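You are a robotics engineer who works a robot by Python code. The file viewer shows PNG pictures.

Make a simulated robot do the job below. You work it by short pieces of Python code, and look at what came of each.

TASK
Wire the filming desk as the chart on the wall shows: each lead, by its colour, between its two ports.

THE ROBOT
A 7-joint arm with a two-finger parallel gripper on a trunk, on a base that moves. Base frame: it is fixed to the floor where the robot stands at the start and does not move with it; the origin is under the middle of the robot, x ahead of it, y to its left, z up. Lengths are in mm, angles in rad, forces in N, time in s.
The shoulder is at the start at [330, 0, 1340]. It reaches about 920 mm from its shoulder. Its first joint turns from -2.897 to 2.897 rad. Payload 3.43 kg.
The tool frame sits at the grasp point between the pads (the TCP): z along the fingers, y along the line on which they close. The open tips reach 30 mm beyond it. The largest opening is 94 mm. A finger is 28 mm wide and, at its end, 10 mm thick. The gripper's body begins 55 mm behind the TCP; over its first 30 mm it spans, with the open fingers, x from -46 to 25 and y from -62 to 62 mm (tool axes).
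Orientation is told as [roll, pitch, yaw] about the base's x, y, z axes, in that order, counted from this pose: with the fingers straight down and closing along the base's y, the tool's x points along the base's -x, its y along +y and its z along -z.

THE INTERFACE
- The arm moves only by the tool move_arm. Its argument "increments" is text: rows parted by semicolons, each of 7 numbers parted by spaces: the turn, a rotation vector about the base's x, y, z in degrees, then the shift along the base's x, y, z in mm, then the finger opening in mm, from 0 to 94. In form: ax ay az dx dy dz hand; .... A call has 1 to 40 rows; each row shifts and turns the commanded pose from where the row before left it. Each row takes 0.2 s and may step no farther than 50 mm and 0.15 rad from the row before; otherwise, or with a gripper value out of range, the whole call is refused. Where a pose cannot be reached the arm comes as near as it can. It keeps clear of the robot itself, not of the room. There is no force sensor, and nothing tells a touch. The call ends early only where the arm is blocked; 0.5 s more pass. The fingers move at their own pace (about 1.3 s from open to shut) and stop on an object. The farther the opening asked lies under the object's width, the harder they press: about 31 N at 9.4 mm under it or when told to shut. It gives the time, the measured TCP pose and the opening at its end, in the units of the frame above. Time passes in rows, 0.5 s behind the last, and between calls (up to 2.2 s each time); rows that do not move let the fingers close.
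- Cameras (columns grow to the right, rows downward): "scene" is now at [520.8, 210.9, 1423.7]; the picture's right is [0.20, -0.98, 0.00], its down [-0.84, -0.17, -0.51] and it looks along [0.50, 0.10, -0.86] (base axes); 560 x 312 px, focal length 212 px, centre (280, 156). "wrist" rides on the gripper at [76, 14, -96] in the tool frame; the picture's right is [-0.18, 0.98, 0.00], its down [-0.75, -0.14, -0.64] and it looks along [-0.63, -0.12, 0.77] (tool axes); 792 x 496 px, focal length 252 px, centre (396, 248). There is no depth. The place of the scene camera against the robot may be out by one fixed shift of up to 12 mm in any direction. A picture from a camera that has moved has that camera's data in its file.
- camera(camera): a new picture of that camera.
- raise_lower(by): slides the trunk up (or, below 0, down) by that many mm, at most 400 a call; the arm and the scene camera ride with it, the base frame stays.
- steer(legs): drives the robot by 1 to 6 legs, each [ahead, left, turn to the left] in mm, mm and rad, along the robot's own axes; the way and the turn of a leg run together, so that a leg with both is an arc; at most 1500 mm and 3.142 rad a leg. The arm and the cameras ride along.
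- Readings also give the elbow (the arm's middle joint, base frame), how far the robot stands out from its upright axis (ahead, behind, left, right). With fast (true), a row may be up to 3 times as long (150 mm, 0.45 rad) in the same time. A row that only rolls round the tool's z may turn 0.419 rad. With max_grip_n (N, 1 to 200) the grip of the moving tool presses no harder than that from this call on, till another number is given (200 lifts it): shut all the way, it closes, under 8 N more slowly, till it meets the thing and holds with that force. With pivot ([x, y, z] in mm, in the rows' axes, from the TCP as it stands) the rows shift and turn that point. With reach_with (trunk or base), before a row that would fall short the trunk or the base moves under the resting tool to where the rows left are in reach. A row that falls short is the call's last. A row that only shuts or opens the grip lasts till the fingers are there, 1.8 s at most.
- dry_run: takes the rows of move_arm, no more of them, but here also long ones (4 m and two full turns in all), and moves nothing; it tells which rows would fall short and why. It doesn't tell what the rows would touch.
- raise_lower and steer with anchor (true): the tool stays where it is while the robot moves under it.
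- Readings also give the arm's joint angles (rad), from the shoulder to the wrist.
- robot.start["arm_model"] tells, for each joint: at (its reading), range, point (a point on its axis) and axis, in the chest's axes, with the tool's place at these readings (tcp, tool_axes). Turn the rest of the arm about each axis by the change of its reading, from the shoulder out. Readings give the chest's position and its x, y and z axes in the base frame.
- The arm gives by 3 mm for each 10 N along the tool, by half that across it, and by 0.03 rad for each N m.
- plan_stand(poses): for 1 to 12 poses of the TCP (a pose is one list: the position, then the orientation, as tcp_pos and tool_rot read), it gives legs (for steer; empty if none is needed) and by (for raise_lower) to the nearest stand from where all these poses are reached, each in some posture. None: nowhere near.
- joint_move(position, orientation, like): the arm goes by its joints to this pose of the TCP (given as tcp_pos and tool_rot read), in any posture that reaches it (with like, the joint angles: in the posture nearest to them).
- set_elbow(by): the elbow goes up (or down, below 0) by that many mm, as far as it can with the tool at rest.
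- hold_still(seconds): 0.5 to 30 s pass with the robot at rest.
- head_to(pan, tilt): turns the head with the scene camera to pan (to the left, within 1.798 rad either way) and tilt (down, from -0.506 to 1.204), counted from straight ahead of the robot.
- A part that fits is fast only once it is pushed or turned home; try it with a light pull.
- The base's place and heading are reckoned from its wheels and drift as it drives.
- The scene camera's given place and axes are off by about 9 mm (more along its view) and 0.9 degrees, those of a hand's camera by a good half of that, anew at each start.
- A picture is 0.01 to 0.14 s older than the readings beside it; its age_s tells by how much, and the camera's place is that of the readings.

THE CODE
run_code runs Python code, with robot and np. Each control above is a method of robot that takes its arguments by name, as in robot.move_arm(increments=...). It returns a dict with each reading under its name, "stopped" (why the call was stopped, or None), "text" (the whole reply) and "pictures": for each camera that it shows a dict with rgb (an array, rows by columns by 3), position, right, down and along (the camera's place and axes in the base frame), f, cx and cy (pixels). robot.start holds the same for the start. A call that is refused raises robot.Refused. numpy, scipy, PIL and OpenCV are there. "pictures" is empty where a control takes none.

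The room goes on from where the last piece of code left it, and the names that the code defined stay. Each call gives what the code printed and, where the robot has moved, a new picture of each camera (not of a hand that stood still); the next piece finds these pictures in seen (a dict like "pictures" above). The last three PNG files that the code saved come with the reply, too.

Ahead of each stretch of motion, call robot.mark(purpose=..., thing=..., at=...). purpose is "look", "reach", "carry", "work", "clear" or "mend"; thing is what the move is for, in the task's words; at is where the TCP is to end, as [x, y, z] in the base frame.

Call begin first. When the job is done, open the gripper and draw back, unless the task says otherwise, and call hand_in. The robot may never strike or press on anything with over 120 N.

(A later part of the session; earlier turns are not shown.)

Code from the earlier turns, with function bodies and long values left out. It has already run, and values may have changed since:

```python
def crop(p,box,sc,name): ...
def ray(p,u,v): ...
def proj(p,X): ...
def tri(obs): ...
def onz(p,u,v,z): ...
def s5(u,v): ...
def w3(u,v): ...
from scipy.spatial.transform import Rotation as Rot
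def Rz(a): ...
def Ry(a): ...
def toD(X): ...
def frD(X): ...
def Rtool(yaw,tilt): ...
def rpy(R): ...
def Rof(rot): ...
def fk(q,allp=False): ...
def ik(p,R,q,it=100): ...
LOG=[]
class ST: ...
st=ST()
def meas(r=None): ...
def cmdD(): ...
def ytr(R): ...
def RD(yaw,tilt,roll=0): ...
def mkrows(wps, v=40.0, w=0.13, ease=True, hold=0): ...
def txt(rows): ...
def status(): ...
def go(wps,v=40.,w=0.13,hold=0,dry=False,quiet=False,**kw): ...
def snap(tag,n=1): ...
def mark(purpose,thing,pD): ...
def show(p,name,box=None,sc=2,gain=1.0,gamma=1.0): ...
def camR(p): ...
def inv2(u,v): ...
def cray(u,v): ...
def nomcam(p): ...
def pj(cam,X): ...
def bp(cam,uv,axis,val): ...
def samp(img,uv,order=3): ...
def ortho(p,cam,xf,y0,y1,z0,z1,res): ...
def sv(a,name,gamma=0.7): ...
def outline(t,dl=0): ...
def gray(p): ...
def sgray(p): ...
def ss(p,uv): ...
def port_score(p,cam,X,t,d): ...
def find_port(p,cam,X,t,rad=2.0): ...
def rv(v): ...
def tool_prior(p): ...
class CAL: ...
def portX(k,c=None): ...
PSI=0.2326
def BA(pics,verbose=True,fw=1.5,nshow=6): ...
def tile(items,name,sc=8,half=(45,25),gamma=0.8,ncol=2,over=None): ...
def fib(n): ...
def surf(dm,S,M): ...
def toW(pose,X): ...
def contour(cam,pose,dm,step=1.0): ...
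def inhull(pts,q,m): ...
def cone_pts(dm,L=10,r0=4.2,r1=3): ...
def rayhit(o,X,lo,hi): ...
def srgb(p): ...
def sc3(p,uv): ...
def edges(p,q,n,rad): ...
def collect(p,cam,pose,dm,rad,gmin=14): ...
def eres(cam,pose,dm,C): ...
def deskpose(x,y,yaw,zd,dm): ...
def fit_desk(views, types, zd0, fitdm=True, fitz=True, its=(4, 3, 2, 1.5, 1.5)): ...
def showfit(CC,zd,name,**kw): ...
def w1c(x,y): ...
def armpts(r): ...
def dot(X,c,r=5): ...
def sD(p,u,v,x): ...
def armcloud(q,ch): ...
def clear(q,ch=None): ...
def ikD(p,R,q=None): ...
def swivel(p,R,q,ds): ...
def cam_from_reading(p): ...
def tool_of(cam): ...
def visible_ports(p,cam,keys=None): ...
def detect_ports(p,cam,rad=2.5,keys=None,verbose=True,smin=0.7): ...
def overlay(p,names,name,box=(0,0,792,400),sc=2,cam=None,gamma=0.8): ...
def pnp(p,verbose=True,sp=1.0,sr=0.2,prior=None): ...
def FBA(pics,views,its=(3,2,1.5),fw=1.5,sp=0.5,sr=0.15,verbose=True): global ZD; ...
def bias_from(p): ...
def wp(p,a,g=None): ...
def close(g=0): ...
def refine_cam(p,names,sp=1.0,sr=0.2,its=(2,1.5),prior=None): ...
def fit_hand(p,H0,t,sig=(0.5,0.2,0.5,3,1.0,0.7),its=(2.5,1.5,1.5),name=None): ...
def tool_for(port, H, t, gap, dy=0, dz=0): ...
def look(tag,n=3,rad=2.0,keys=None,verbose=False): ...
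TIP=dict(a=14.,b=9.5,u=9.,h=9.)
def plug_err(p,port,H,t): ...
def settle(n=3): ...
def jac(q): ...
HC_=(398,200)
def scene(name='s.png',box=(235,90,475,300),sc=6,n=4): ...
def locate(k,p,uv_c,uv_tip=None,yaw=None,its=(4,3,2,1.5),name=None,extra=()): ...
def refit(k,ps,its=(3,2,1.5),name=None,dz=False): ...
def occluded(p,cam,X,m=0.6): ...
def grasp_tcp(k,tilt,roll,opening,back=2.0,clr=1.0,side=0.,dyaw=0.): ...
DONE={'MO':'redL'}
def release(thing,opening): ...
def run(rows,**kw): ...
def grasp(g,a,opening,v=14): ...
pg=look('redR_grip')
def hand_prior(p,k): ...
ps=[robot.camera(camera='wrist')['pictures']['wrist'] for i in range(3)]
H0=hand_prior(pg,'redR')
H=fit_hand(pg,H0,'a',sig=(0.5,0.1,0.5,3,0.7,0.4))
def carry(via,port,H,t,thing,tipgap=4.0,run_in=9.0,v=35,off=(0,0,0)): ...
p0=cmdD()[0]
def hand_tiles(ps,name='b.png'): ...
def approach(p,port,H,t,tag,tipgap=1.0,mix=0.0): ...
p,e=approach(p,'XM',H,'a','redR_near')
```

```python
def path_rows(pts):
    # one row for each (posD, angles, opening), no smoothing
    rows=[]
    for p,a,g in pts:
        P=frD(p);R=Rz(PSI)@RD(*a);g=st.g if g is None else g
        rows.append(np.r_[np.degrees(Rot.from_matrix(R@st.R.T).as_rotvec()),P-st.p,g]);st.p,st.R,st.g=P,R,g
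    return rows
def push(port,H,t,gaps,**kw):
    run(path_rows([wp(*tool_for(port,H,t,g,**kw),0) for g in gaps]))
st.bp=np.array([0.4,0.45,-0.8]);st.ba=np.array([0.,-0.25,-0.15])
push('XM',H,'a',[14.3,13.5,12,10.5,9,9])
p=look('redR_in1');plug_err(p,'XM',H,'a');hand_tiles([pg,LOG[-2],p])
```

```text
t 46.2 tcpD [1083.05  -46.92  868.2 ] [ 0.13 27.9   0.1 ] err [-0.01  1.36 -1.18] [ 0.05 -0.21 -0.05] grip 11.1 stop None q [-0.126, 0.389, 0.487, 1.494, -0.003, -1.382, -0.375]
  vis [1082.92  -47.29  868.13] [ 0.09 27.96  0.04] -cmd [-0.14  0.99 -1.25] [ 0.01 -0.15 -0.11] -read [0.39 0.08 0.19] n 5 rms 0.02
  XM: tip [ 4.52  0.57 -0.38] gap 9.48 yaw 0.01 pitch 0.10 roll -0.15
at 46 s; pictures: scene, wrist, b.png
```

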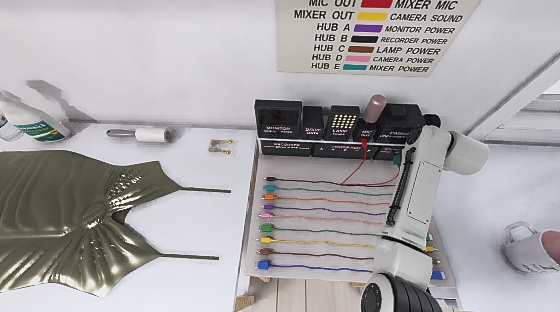

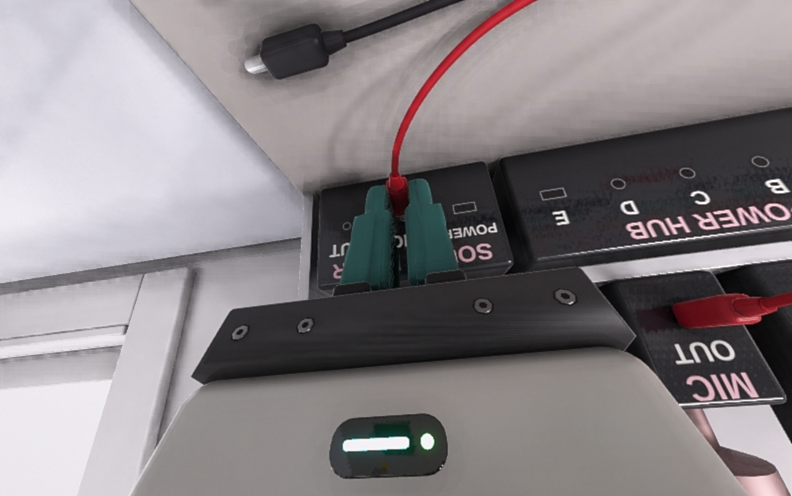

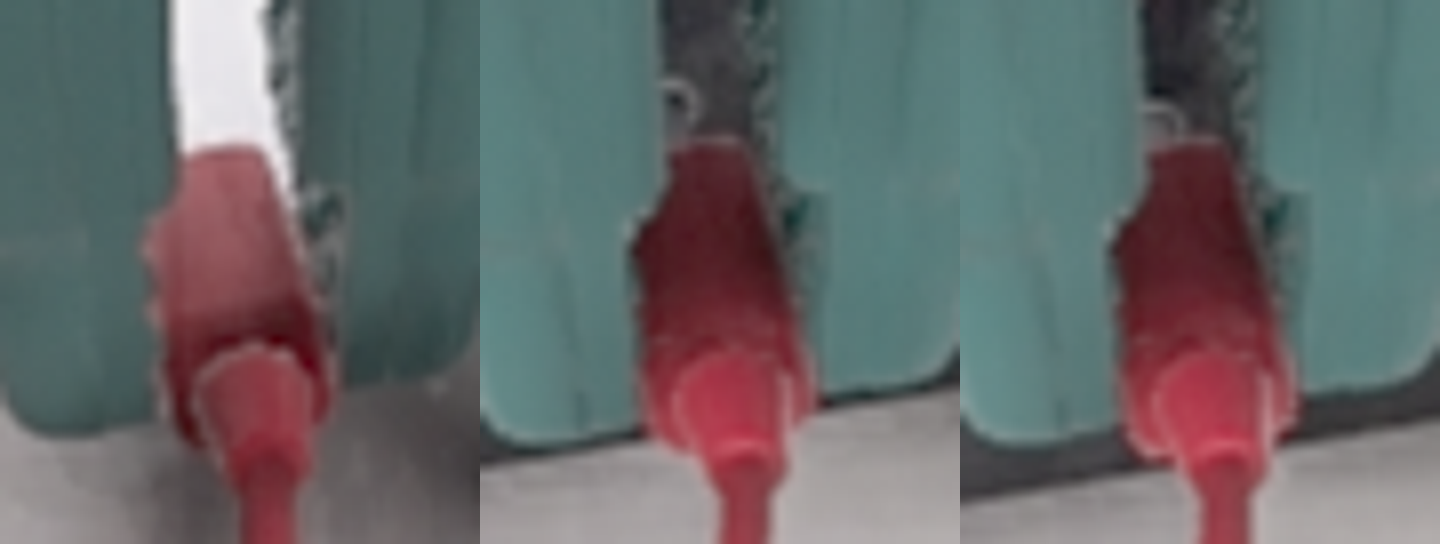

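```python
def seat(port,H,t,tag,g0,over=-6.0):
    gaps=list(np.arange(g0-3,over+1.0,-3.0))+[over,over]
    push(port,H,t,gaps)
    p=look(tag+'_home');e,gap=plug_err(p,port,H,t);return p,gap
def pull(port,H,t,tag,gap):
    push(port,H,t,[gap-2.0,gap+1.7,gap+1.7])
    p=look(tag+'_pull');e,gap2=plug_err(p,port,H,t);return p,gap2
ph,gap=seat('XM',H,'a','redR',9)
if gap<0.9:
    p,gap2=pull('XM',H,'a','redR',gap)
hand_tiles([pg,ph,LOG[-1]])
```

```text
t 47.5 tcpD [1093.67  -46.35  867.9 ] [ 0.35 27.45  0.41] err [-4.39  1.9  -1.48] [ 0.27 -0.67  0.26] grip 11.1 stop None q [-0.11, 0.426, 0.478, 1.442, -0.012, -1.379, -0.384]
  vis [1093.42  -47.89  868.47] [ 0.35 27.44  0.34] -cmd [-4.64  0.35 -0.91] [ 0.27 -0.67  0.19] -read [ 0.13 -1.1   0.8 ] n 4 rms 0.01
  XM: tip [14.73  0.29 -0.41] gap -0.73 yaw 0.27 pitch -0.42 roll 0.16
t 48.2 tcpD [1093.38  -46.28  867.6 ] [ 0.41 28.02  0.3 ] err [ 2.29  1.98 -1.78] [ 0.33 -0.09  0.15] grip 11.1 stop None q [-0.112, 0.415, 0.48, 1.454, -0.007, -1.37, -0.384]
  vis [1093.09  -47.83  868.12] [ 0.34 28.08  0.24] -cmd [ 2.01  0.43 -1.26] [ 0.26 -0.03  0.09] -read [-0.52 -0.56 -0.13] n 4 rms 0.03
  XM: tip [14.76  0.29 -0.3 ] gap -0.76 yaw 0.26 pitch 0.22 roll 0.06
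at 48 s; pictures: scene, wrist, b.png
```

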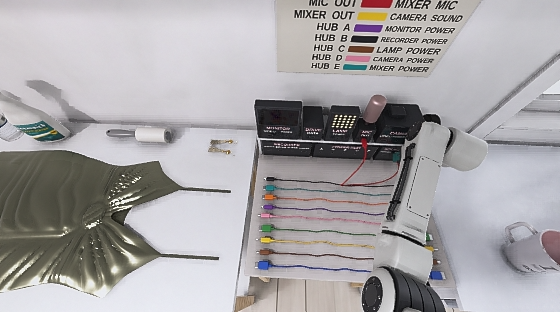

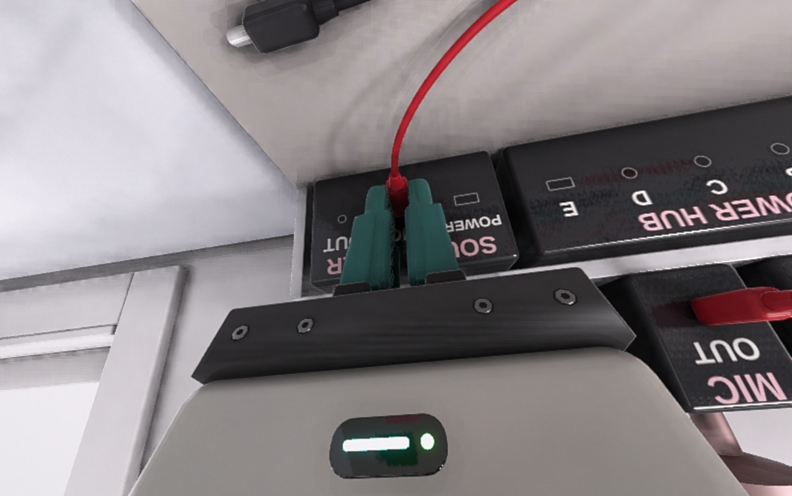

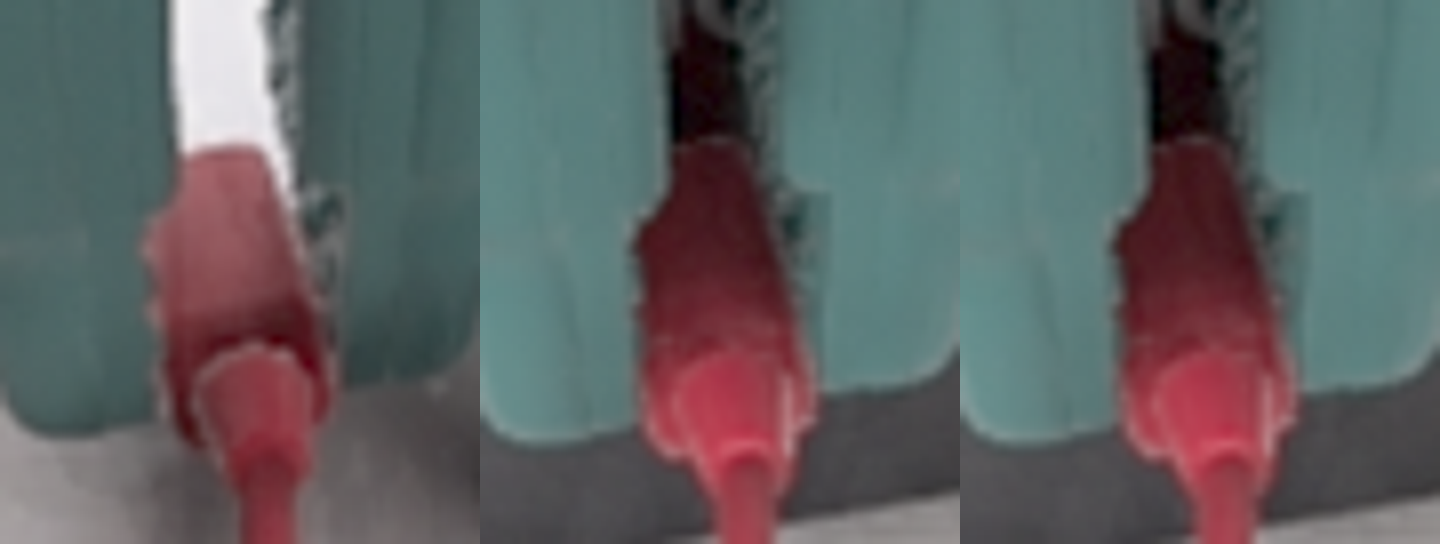

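```python
DONE['XM']='redR'
q=[q for q in LOG if q['tag']=='redR_hov'][0];refit('blackR',[q,LOG[-4]],its=(4,3,2,1.5))
S=scene()
def sbp(S,u,v,z,box=(235,90),sc=6): return toD(onz(S,box[0]+u/sc,box[1]+v/sc,z))
```

```text
blackR [1028.84  -77.64  -87.08   -0.  ] [(153, 0.48), (159, 0.45)]
at 48 s; pictures: s.png
```

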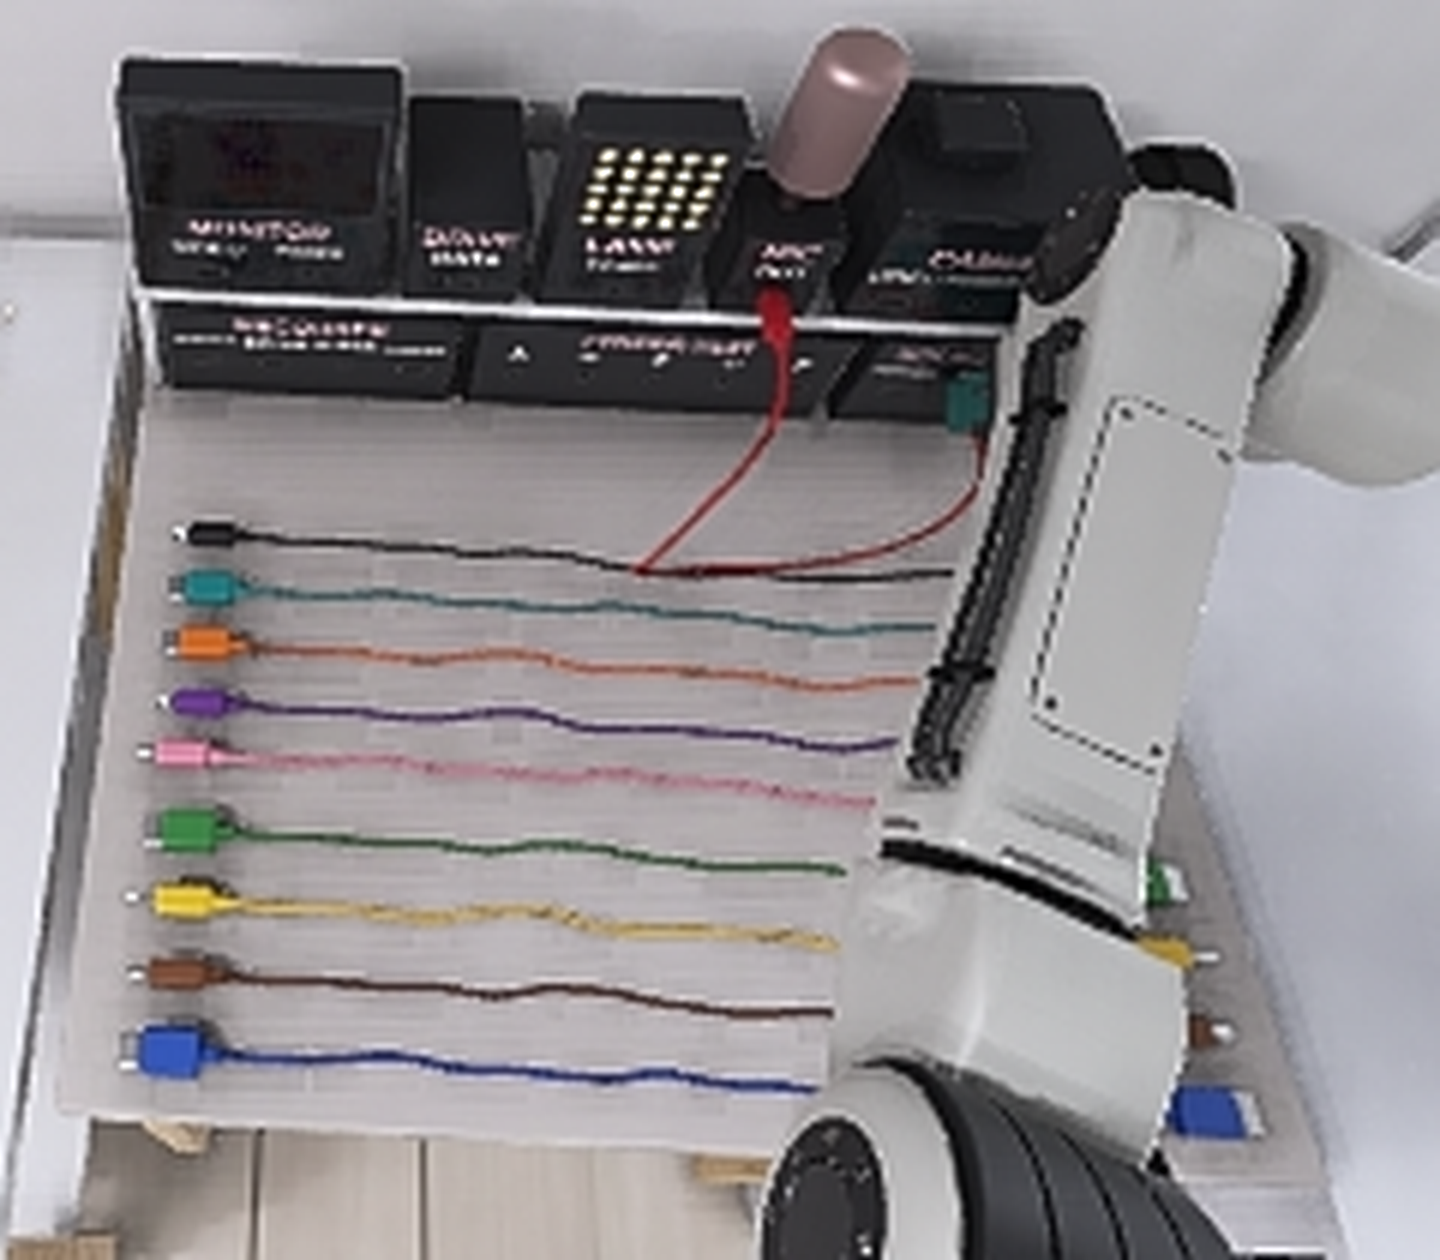

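```python
release('red lead at MIXER MIC',20)
p=look('redR_rel')
st.bp=np.array([0.2,0.5,-0.9]);st.ba=np.array([-.1,0.05,0])
g,a=grasp_tcp('blackL',30,0,21);print(g,a)
mark('reach','black lead, left plug',g)
p0=cmdD()[0]
go([(p0+[-16,0,28],(0,28,0),20),([1025,70,968],(22,30,0),21),([1018,265,925],(68,30,0),21),wp(g+[0,-6,26],a,21)],v=42,hold=1)
print(clear(st.r['joint angles']))
p=look('blackL_pre');refit('blackL',[p],name='b.png');overlay(p,['blackL','tealL','orangeL'],'a.png',(200,60,620,320),3)
```

```text
t 49.1 tcpD [1091.71  -48.56  868.3 ] [-0.13 28.08  0.25] err [ 0.62 -0.29 -1.08] [-0.21 -0.04  0.1 ] grip 20.0 stop None q [-0.113, 0.414, 0.482, 1.459, -0.009, -1.37, -0.375]
  vis [1091.97  -49.49  868.77] [-0.15 28.08  0.27] -cmd [ 0.88 -1.23 -0.61] [-0.23 -0.03  0.12] -read [-0.15 -0.6   0.19] n 3 rms 0.01
[1026.6   342.97  833.53] [90.2 30.   0. ]
t 52.8 tcpD [1026.13  337.05  857.2 ] [90.38 29.74  0.  ] err [-0.28  0.57 -3.23] [ 0.08 -0.21  0.  ] grip 21.2 stop None q [-0.436, 0.386, 0.143, 1.473, 0.445, -1.681, -1.19]
(np.float64(38.7), array([1081.,  220., 1034.]), array([1027.,  235., 1037.]), np.float64(927.0))
  vis [1026.23  336.28  858.38] [90.31 29.84 -0.04] -cmd [-0.18 -0.19 -2.05] [ 0.01 -0.11 -0.04] -read [ 0.66 -0.36  0.85] n 3 rms 0.03
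   blackL [1026.67  360.01   89.85   -0.  ] [(83, 0.16)]
at 53 s; pictures: scene, wrist, b.png, a.png
```

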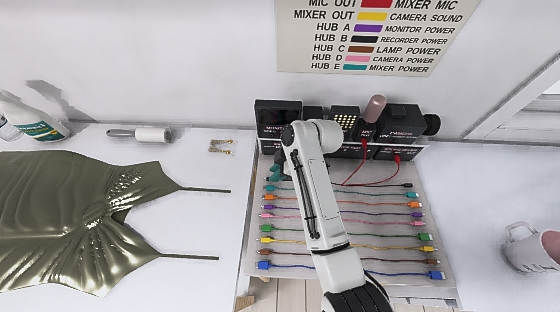

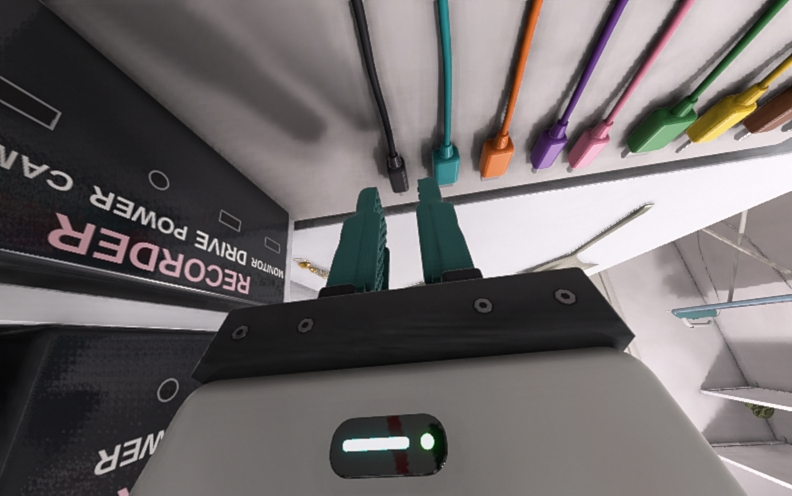

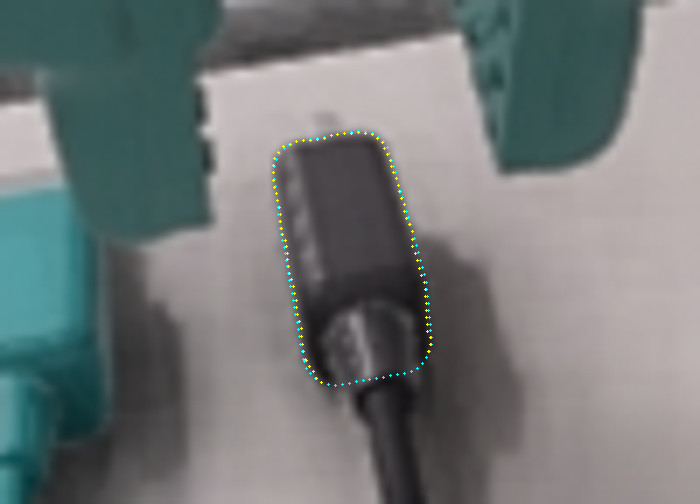

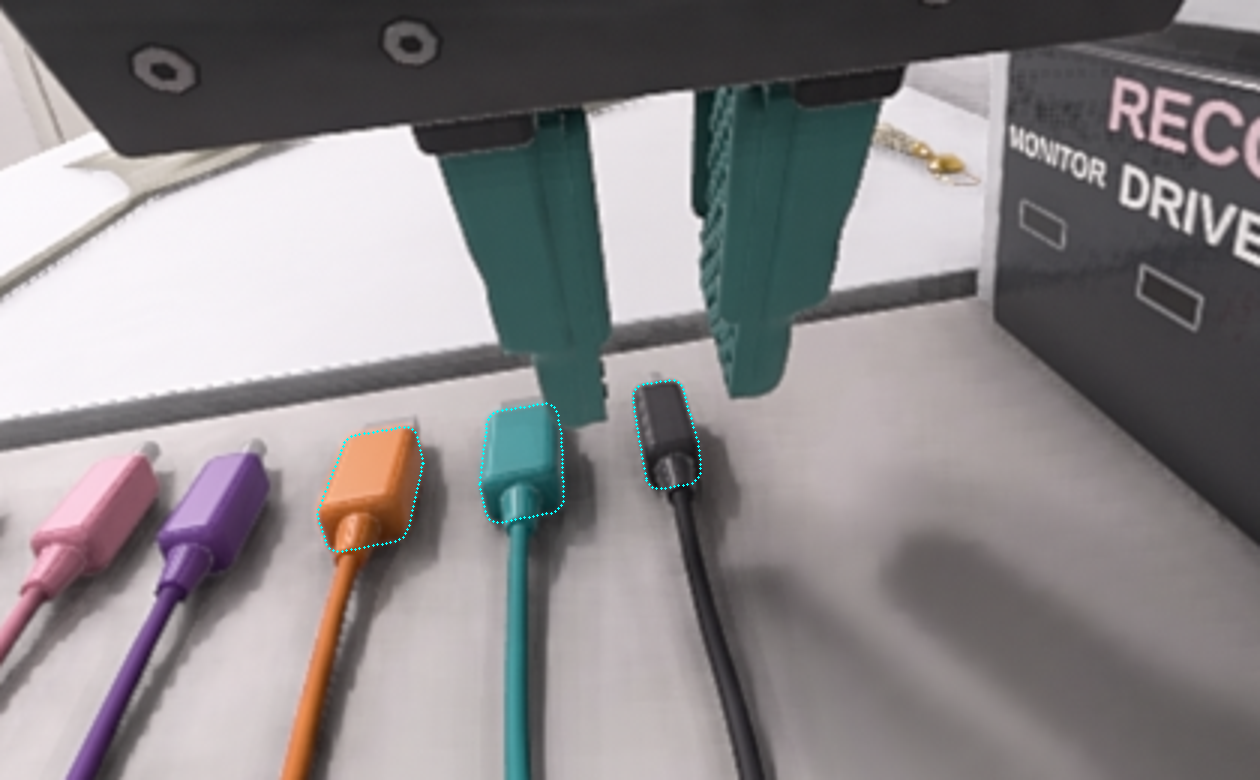

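```python
refine_cam(p,['tealL','orangeL']);refit('blackL',[p])
st.bp=np.array([0.1,0.3,-1.3]);st.ba=np.array([0,0.,0])
g,a=grasp_tcp('blackL',30,0,21,back=2.5,clr=1.3,side=-0.5)
grasp(g,a,21)
pg=look('blackL_grip');refine_cam(pg,['tealL','orangeL'],its=(3,2,1.5))
H0=hand_prior(pg,'blackL');H=fit_hand(pg,H0,'b',sig=(0.5,0.1,0.5,2,0.7,0.4),name='a.png')
```

```text
refined [ 0.56 -0.4   0.82  0.01 -0.13 -0.07] [1026.13  336.24  858.35] [90.29 29.83 -0.1 ] [0.66, 0.53]
   blackL [1026.62  359.9    89.85   -0.  ] [(83, 0.16)]
t 54.5 tcpD [1027.54  342.57  834.6 ] [89.78 29.79  0.05] err [ 0.56 -0.4  -0.53] [-0.07 -0.21  0.05] grip 10.7 stop None q [-0.438, 0.391, 0.133, 1.389, 0.443, -1.604, -1.206]
  vis [1027.98  342.64  833.82] [89.77 29.76  0.08] -cmd [ 1.   -0.34 -1.32] [-0.08 -0.24  0.08] -read [ 0.74  0.45 -0.34] n 3 rms 0.03
refined [ 0.86  0.48 -0.56  0.01 -0.17  0.1 ] [1028.1   342.67  833.59] [89.82 29.78 -0.03] [1.22, 1.5]
  off-centre before closing 1.55 yaw diff -0.0
  finger front corner behind body front 3.2, low corner [-14.48   0.    -4.95]
in hand: d [ 0.19  0.2  -0.29 -0.69 -0.14 -0.35] sd [0.45 0.09 0.26 1.53 0.66 0.37] n 42 rms 0.15
at 55 s; pictures: scene, wrist, a.png
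```

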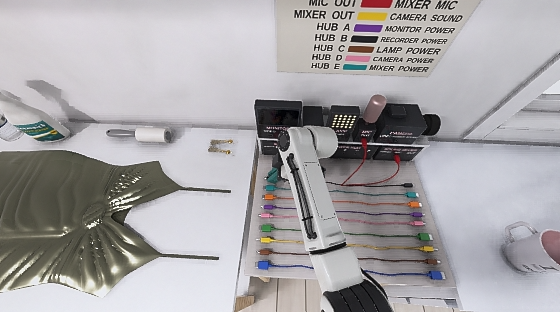

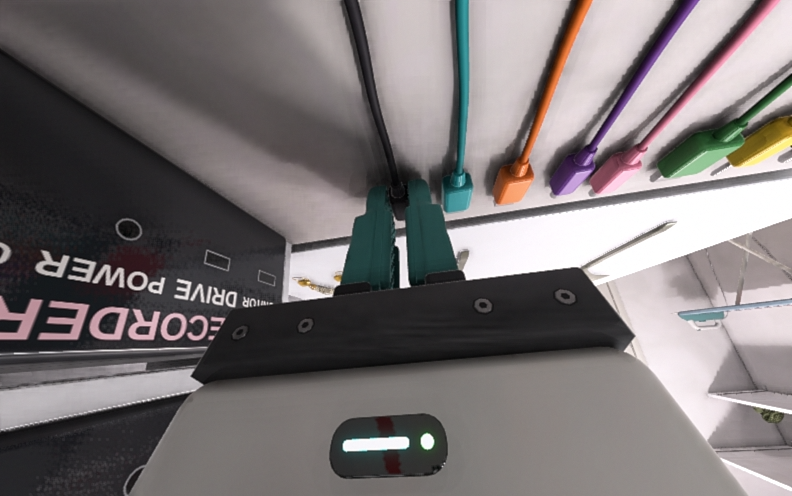

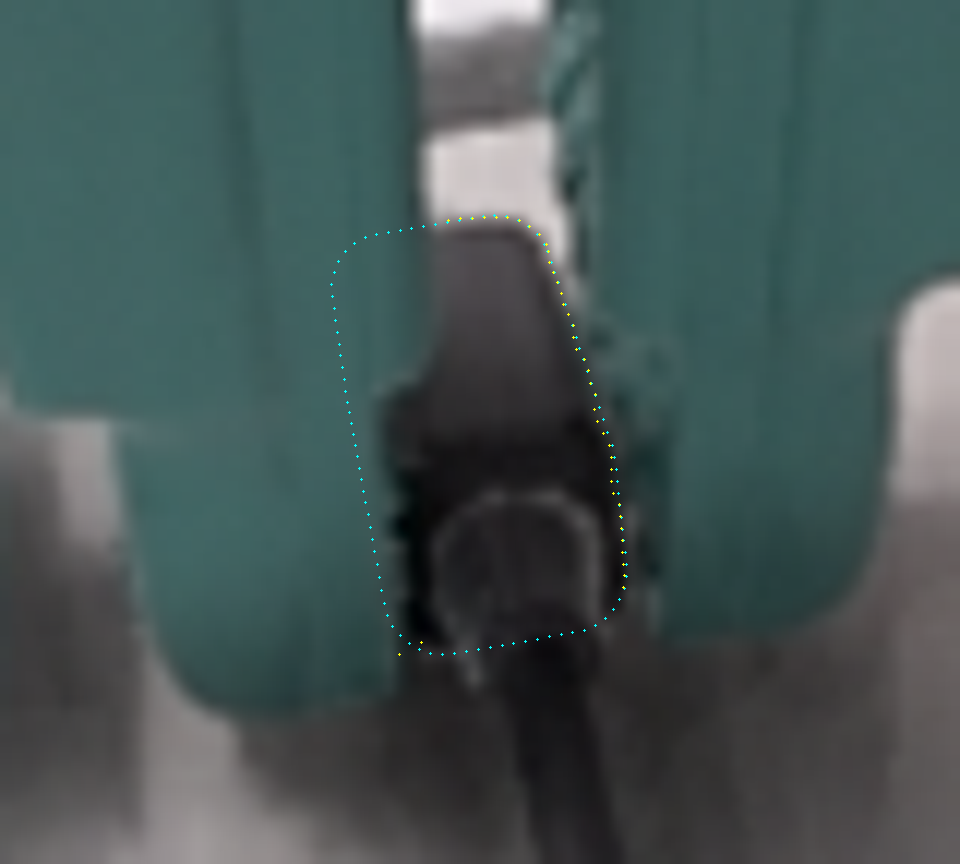

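```python
st.bp=np.array([0.5,0.4,-1.3]);st.ba=np.array([-.1,-0.1,0])
p0=cmdD()[0]
carry([(p0+[0,-3,24],(87,30,0),0),([1040,312,872],(38,30,0),0)],'RP',H,'b','black lead to RECORDER POWER',tipgap=3.5)
p=look('blackL_hov');plug_err(p,'RP',H,'b');hand_tiles([pg,p]);print(list(p['obs']))
show(p,'a.png',(0,0,792,330),2,gamma=0.7)
```

```text
rows 19
t 58.4 tcpD [1074.72  292.75  867.2 ] [ 0.74 29.74  0.15] err [0.22 0.35 0.1 ] [ 0.16 -0.    0.15] grip 10.7 stop None q [-0.696, 0.316, 0.267, 1.48, -0.288, -1.306, 0.414]
  vis [1075.53  292.13  866.46] [ 0.75 29.73  0.11] -cmd [ 1.02 -0.27 -0.63] [ 0.18 -0.    0.11] -read [ 0.37 -0.95 -0.68] n 7 rms 0.08
  RP: tip [-2.93 -0.43  0.74] gap 12.43 yaw 0.27 pitch 0.10 roll -0.58
['RM', 'HA', 'HB', 'HC', 'HD', 'HE', 'XP']
at 58 s; pictures: scene, wrist, b.png, a.png
```

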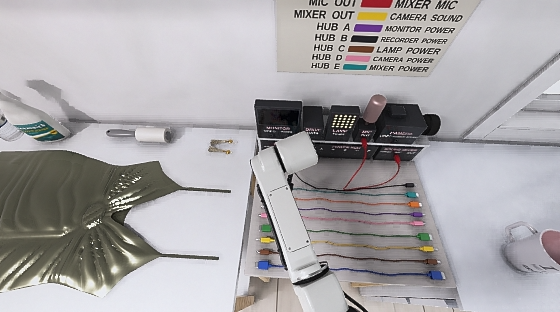

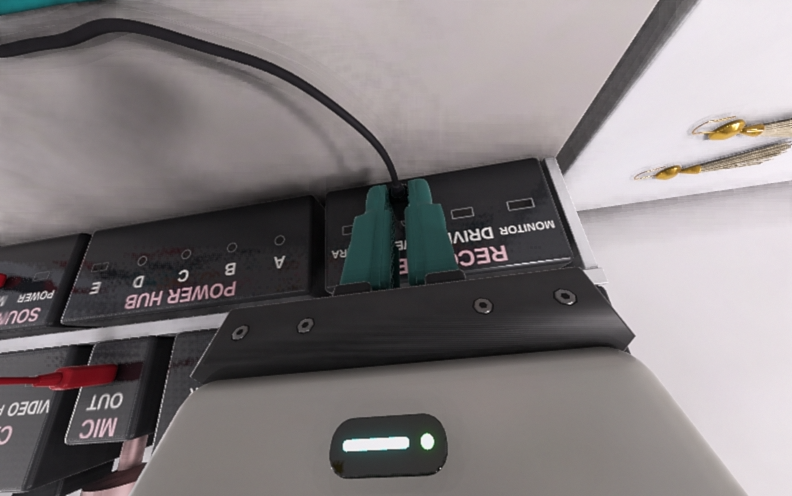

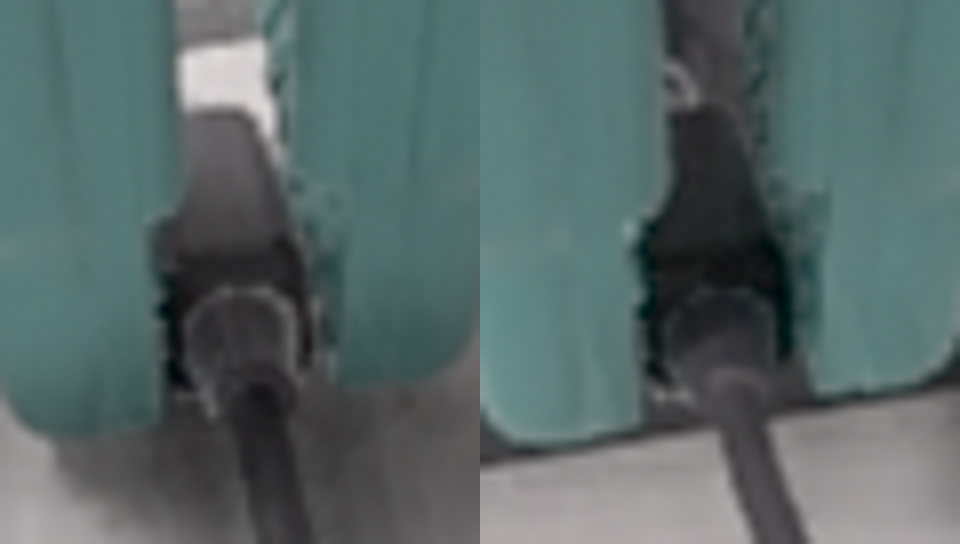

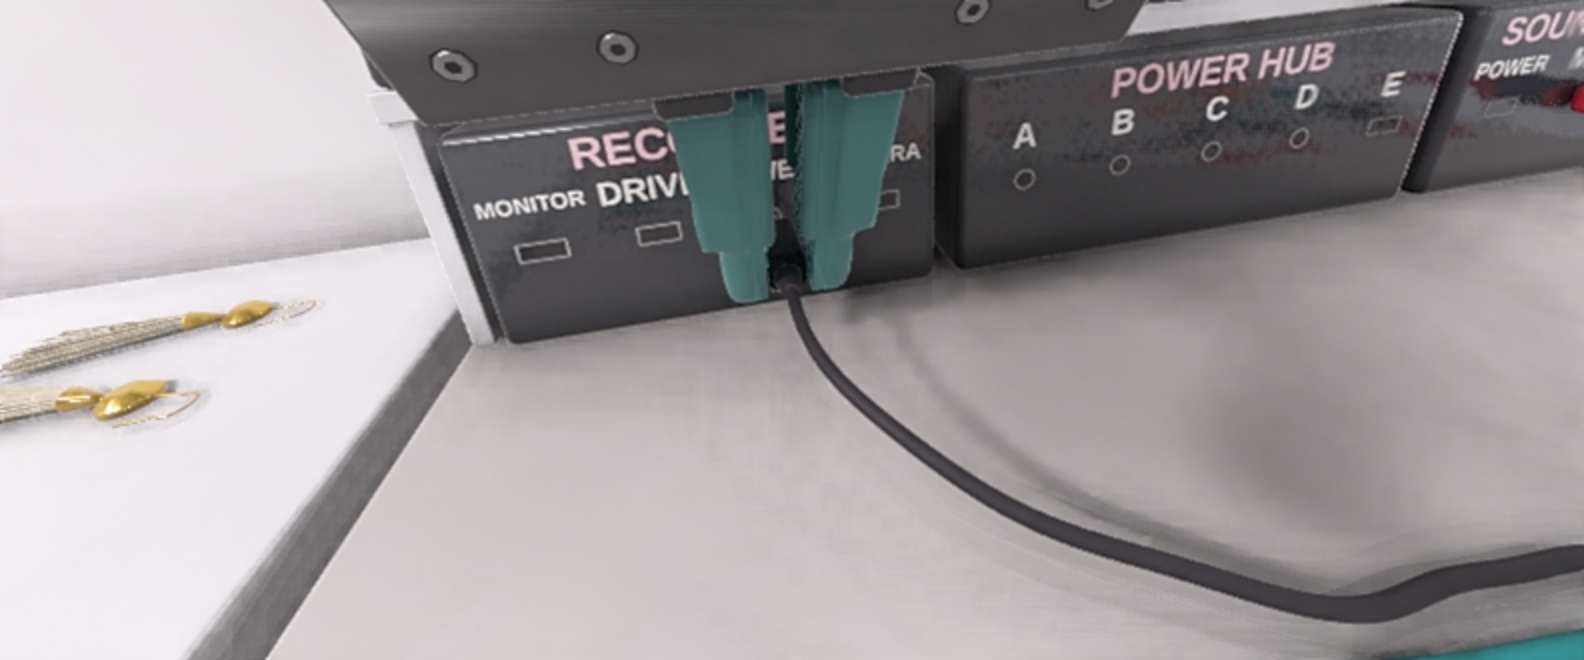

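```python
def enter(p,port,H,t,tag,mix=0.3,depth=4.5):
    e,gap=plug_err(p,port,H,t)
    b,ba=st.bp.copy(),st.ba.copy();bias_from(p);st.bp=st.bp*(1-mix)+b*mix;st.ba=st.ba*(1-mix)+ba*mix
    T=TIP[t];g1=min(gap-0.5,T+2.0)
    push(port,H,t,[g1,T+0.5,T-1.0,T-2.7,T-depth,T-depth])
    p=look(tag+'_in');e,gap=plug_err(p,port,H,t);return p,gap
mark('work','black lead into RECORDER POWER',tool_for('RP',H,'b',0)[0])
p,gap=enter(p,'RP',H,'b','blackL');hand_tiles([pg,LOG[-2],p])
```

```text
RP: tip [-2.93 -0.43  0.74] gap 12.43 yaw 0.27 pitch 0.10 roll -0.58
t 59.7 tcpD [1080.11  292.91  865.6 ] [ 0.39 29.56  0.15] err [-2.03  0.02 -1.03] [ 0.01 -0.1   0.23] grip 10.7 stop None q [-0.686, 0.335, 0.267, 1.45, -0.29, -1.299, 0.412]
  vis [1081.67  292.65  865.8 ] [ 0.43 29.62  0.16] -cmd [-0.47 -0.24 -0.82] [ 0.04 -0.05  0.24] -read [ 0.34 -0.19  0.12] n 7 rms 0.08
  RP: tip [ 3.16 -0.12 -0.  ] gap 6.34 yaw -0.05 pitch -0.01 roll -0.52
at 60 s; pictures: scene, wrist, b.png
```

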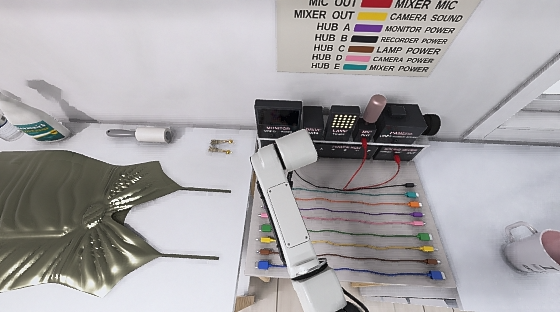

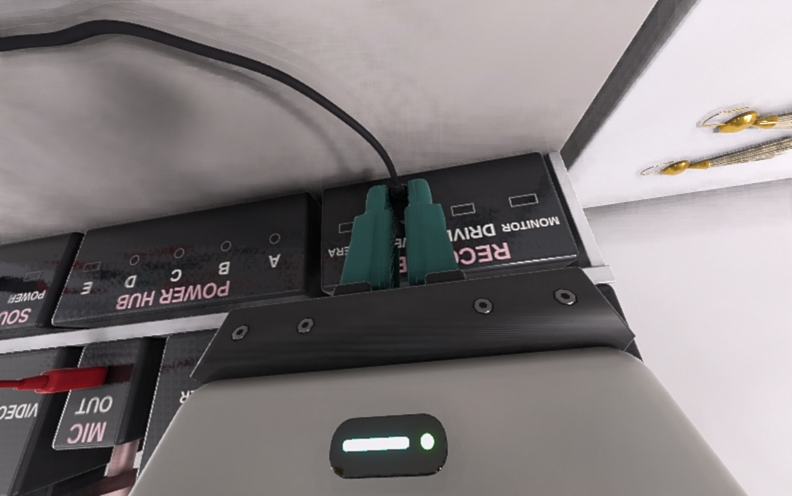

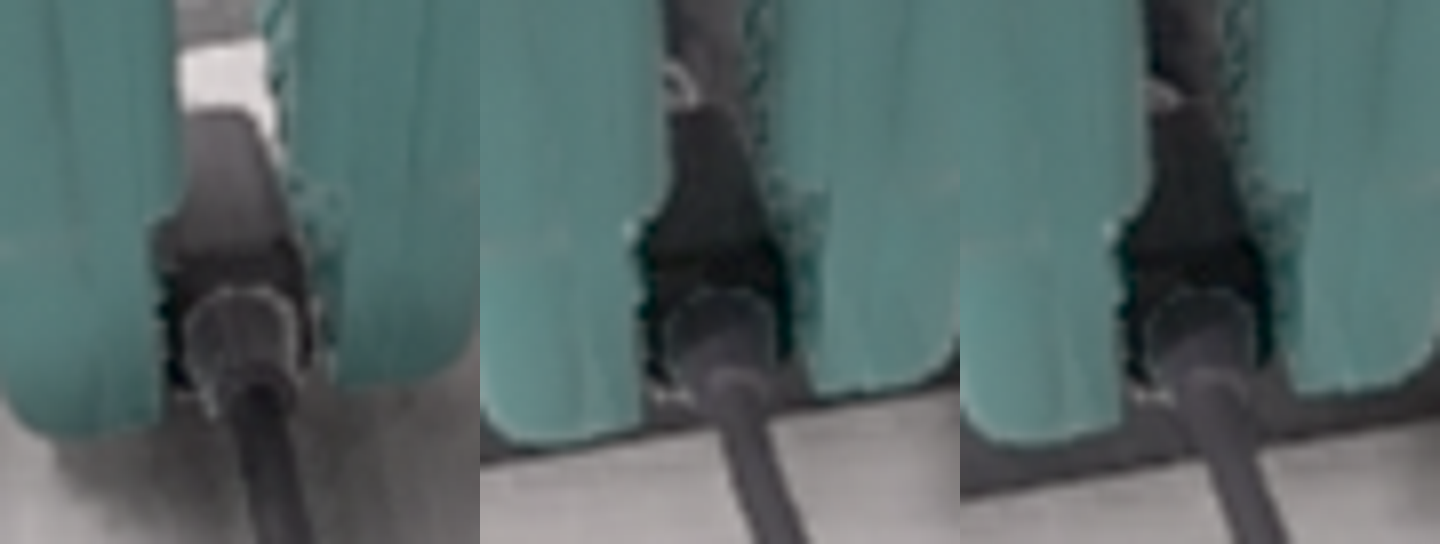

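```python
def finish(port,H,t,tag,g0,over=-6.0):
    ph,gap=seat(port,H,t,tag,g0,over)
    if gap<0.9: pull(port,H,t,tag,gap)
    else: print('NOT HOME')
    hand_tiles([pg,ph,LOG[-1]])
finish('RP',H,'b','blackL',5)
S=scene()
```

```text
t 60.8 tcpD [1088.79  293.12  866.2 ] [ 0.54 28.76  0.  ] err [-4.35  0.2  -0.43] [ 0.16 -0.91  0.08] grip 10.7 stop None q [-0.672, 0.363, 0.267, 1.415, -0.288, -1.302, 0.401]
  vis [1088.94  292.88  866.27] [ 0.41 28.82 -0.01] -cmd [-4.2  -0.04 -0.36] [ 0.03 -0.84  0.07] -read [ 0.   -0.54 -0.45] n 8 rms 0.06
  RP: tip [10.03 -0.01 -0.09] gap -0.53 yaw -0.07 pitch -0.81 roll -0.70
t 61.5 tcpD [1088.35  293.02  865.7 ] [ 0.42 29.79  0.3 ] err [ 2.39  0.11 -0.93] [0.04 0.13 0.38] grip 10.7 stop None q [-0.677, 0.351, 0.265, 1.429, -0.29, -1.285, 0.408]
  vis [1088.39  292.75  865.7 ] [ 0.41 29.84  0.24] -cmd [ 2.42 -0.15 -0.92] [0.03 0.17 0.32] -read [ 0.41 -0.47 -0.27] n 8 rms 0.06
  RP: tip [ 9.98 -0.01  0.05] gap -0.48 yaw -0.07 pitch 0.20 roll -0.44
at 62 s; pictures: scene, wrist, b.png, s.png
```

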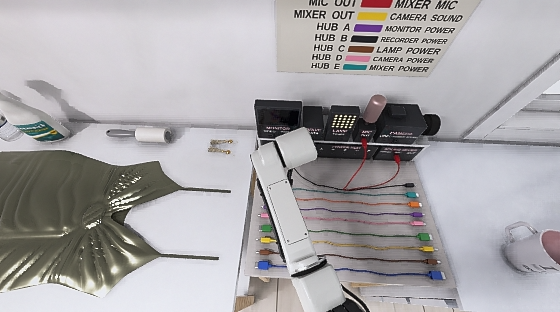

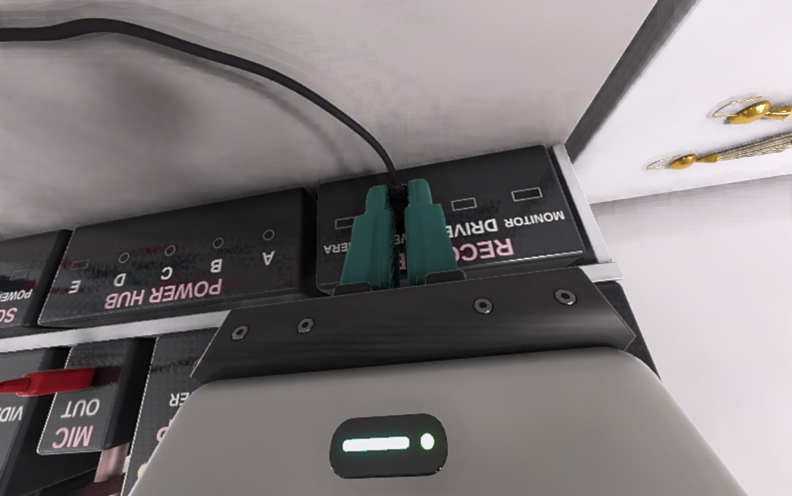

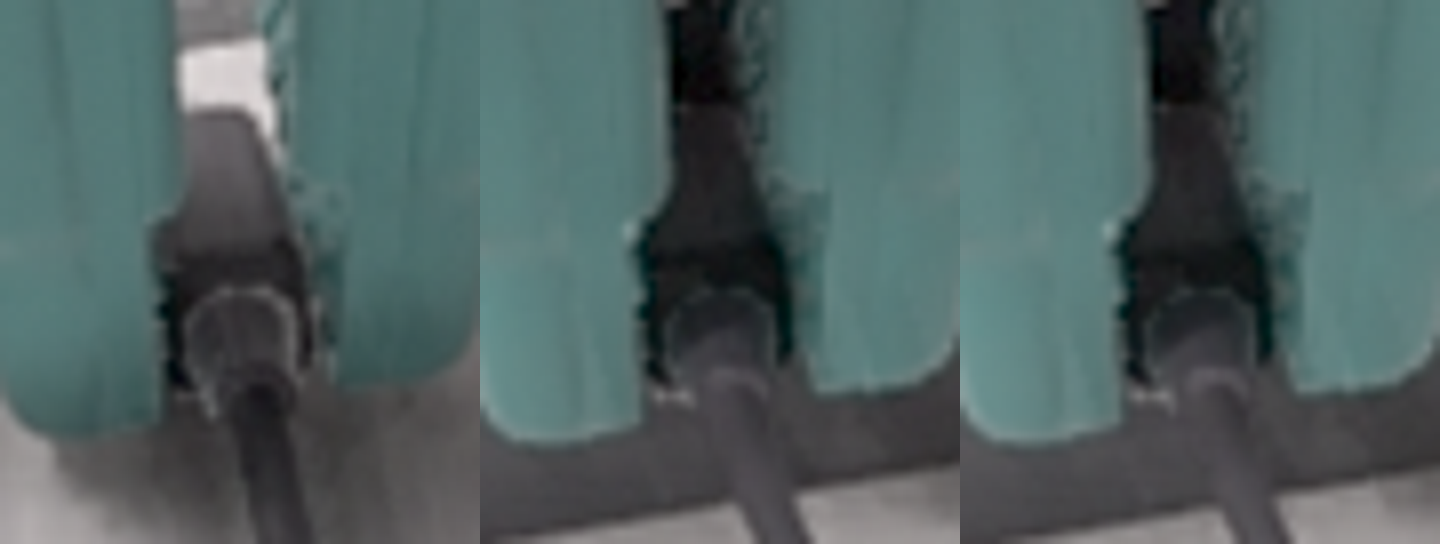

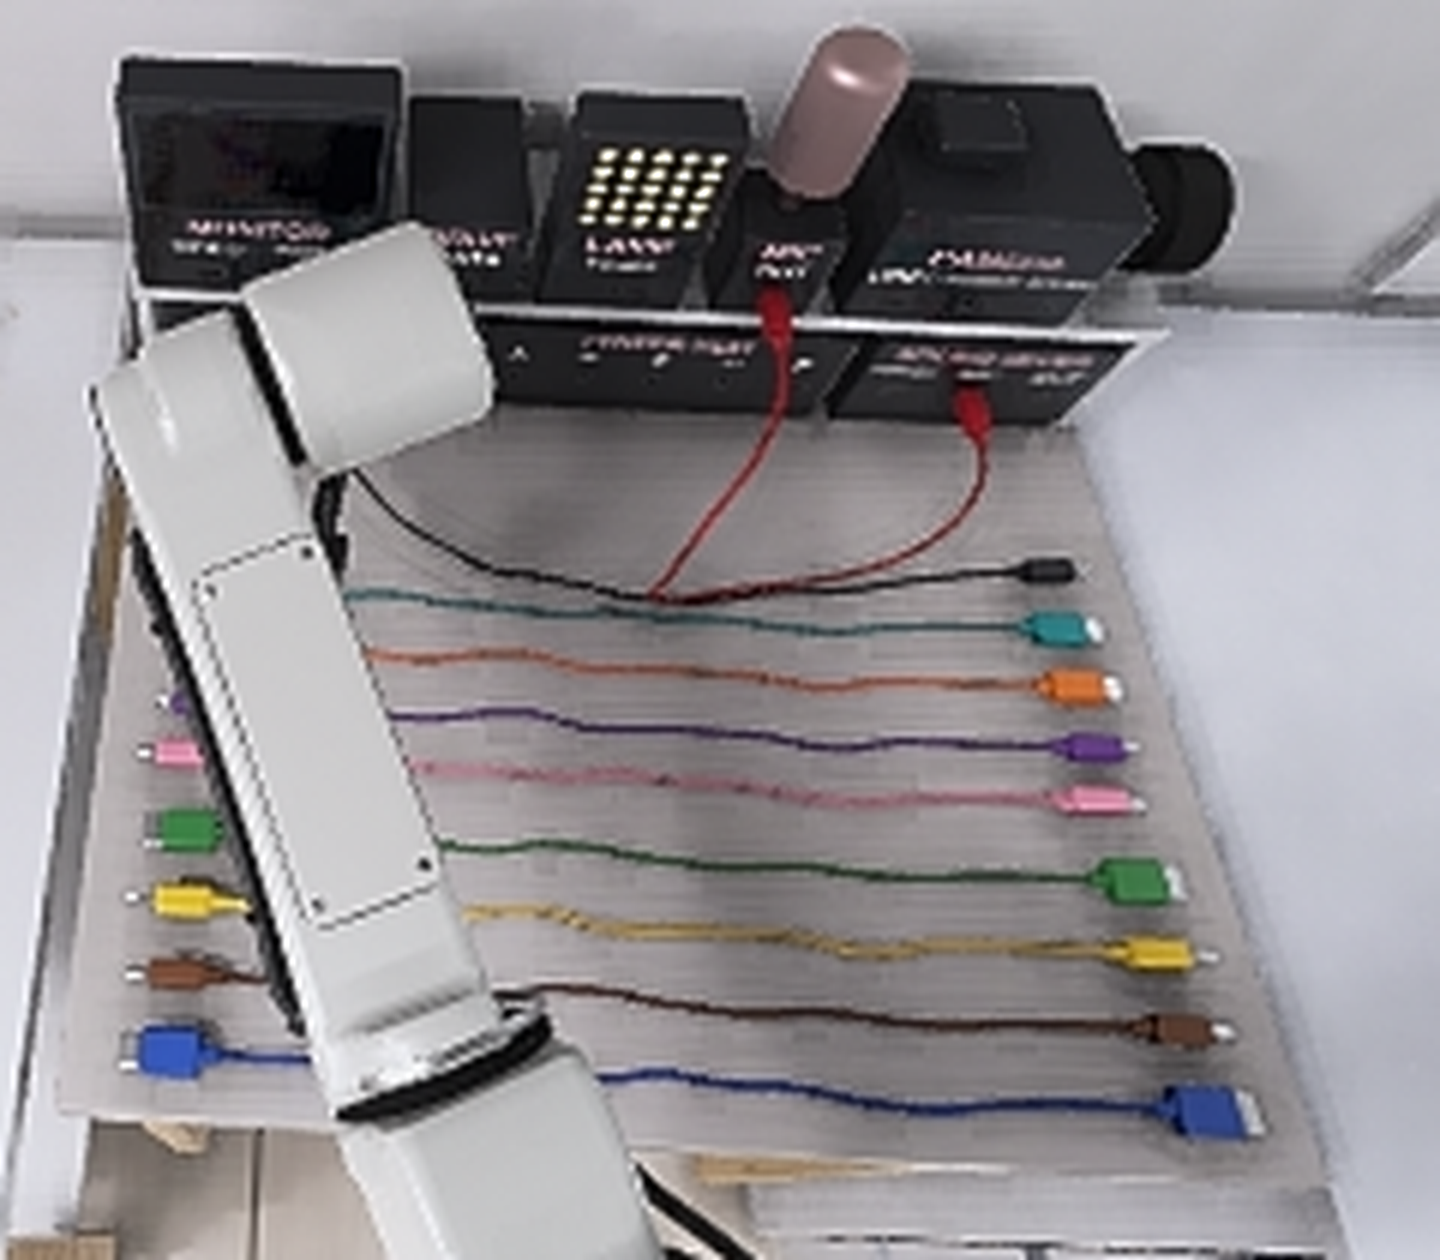

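```python
DONE['RP']='blackL'
release('black lead at RECORDER POWER',20)
st.bp=np.array([0.2,0.5,-0.3]);st.ba=np.array([-.1,0.05,0])
g,a=grasp_tcp('blackR',29,0,21);print(g,a)
mark('reach','black lead, right plug',g)
p0=cmdD()[0]
go([(p0+[-18,0,30],(0,30,0),20),([1000,150,955],(-25,30,0),21),([1000,-10,935],(-68,29,0),21),wp(g+[-4,6,26],a,21)],v=42,hold=1)
print(clear(st.r['joint angles']))
p=look('blackR_pre');refit('blackR',[p],its=(5,4,3,2,1.5),name='b.png');overlay(p,['blackR','tealR','orangeR'],'a.png',(200,20,700,320),3)
```

```text
t 62.3 tcpD [1086.64  291.88  864.8 ] [ 0.45 29.85 -0.25] err [ 0.68 -1.02 -1.83] [ 0.07  0.18 -0.17] grip 19.7 stop None q [-0.677, 0.349, 0.264, 1.428, -0.298, -1.286, 0.41]
[1028.03  -61.87  833.58] [-87.08  29.     0.  ]
t 65.9 tcpD [1024.6   -56.81  859.4 ] [-86.81  28.88  -0.15] err [ 0.76 -0.44 -0.48] [ 0.18 -0.07 -0.15] grip 20.6 stop None q [-0.333, 0.44, 0.592, 1.288, -0.721, -1.511, 1.272]
(np.float64(33.1), array([1087.,  121.,  994.]), array([1020.,   41., 1039.]), np.float64(928.0))
  vis [1025.5   -57.67  859.23] [-86.82  28.82  -0.17] -cmd [ 1.66 -1.3  -0.65] [ 0.16 -0.13 -0.17] -read [0.83 0.09 0.13] n 2 rms 0.01
   blackR [1029.39  -82.87  -85.81   -0.  ] [(82, 0.22)]
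at 66 s; pictures: scene, wrist, b.png, a.png
```

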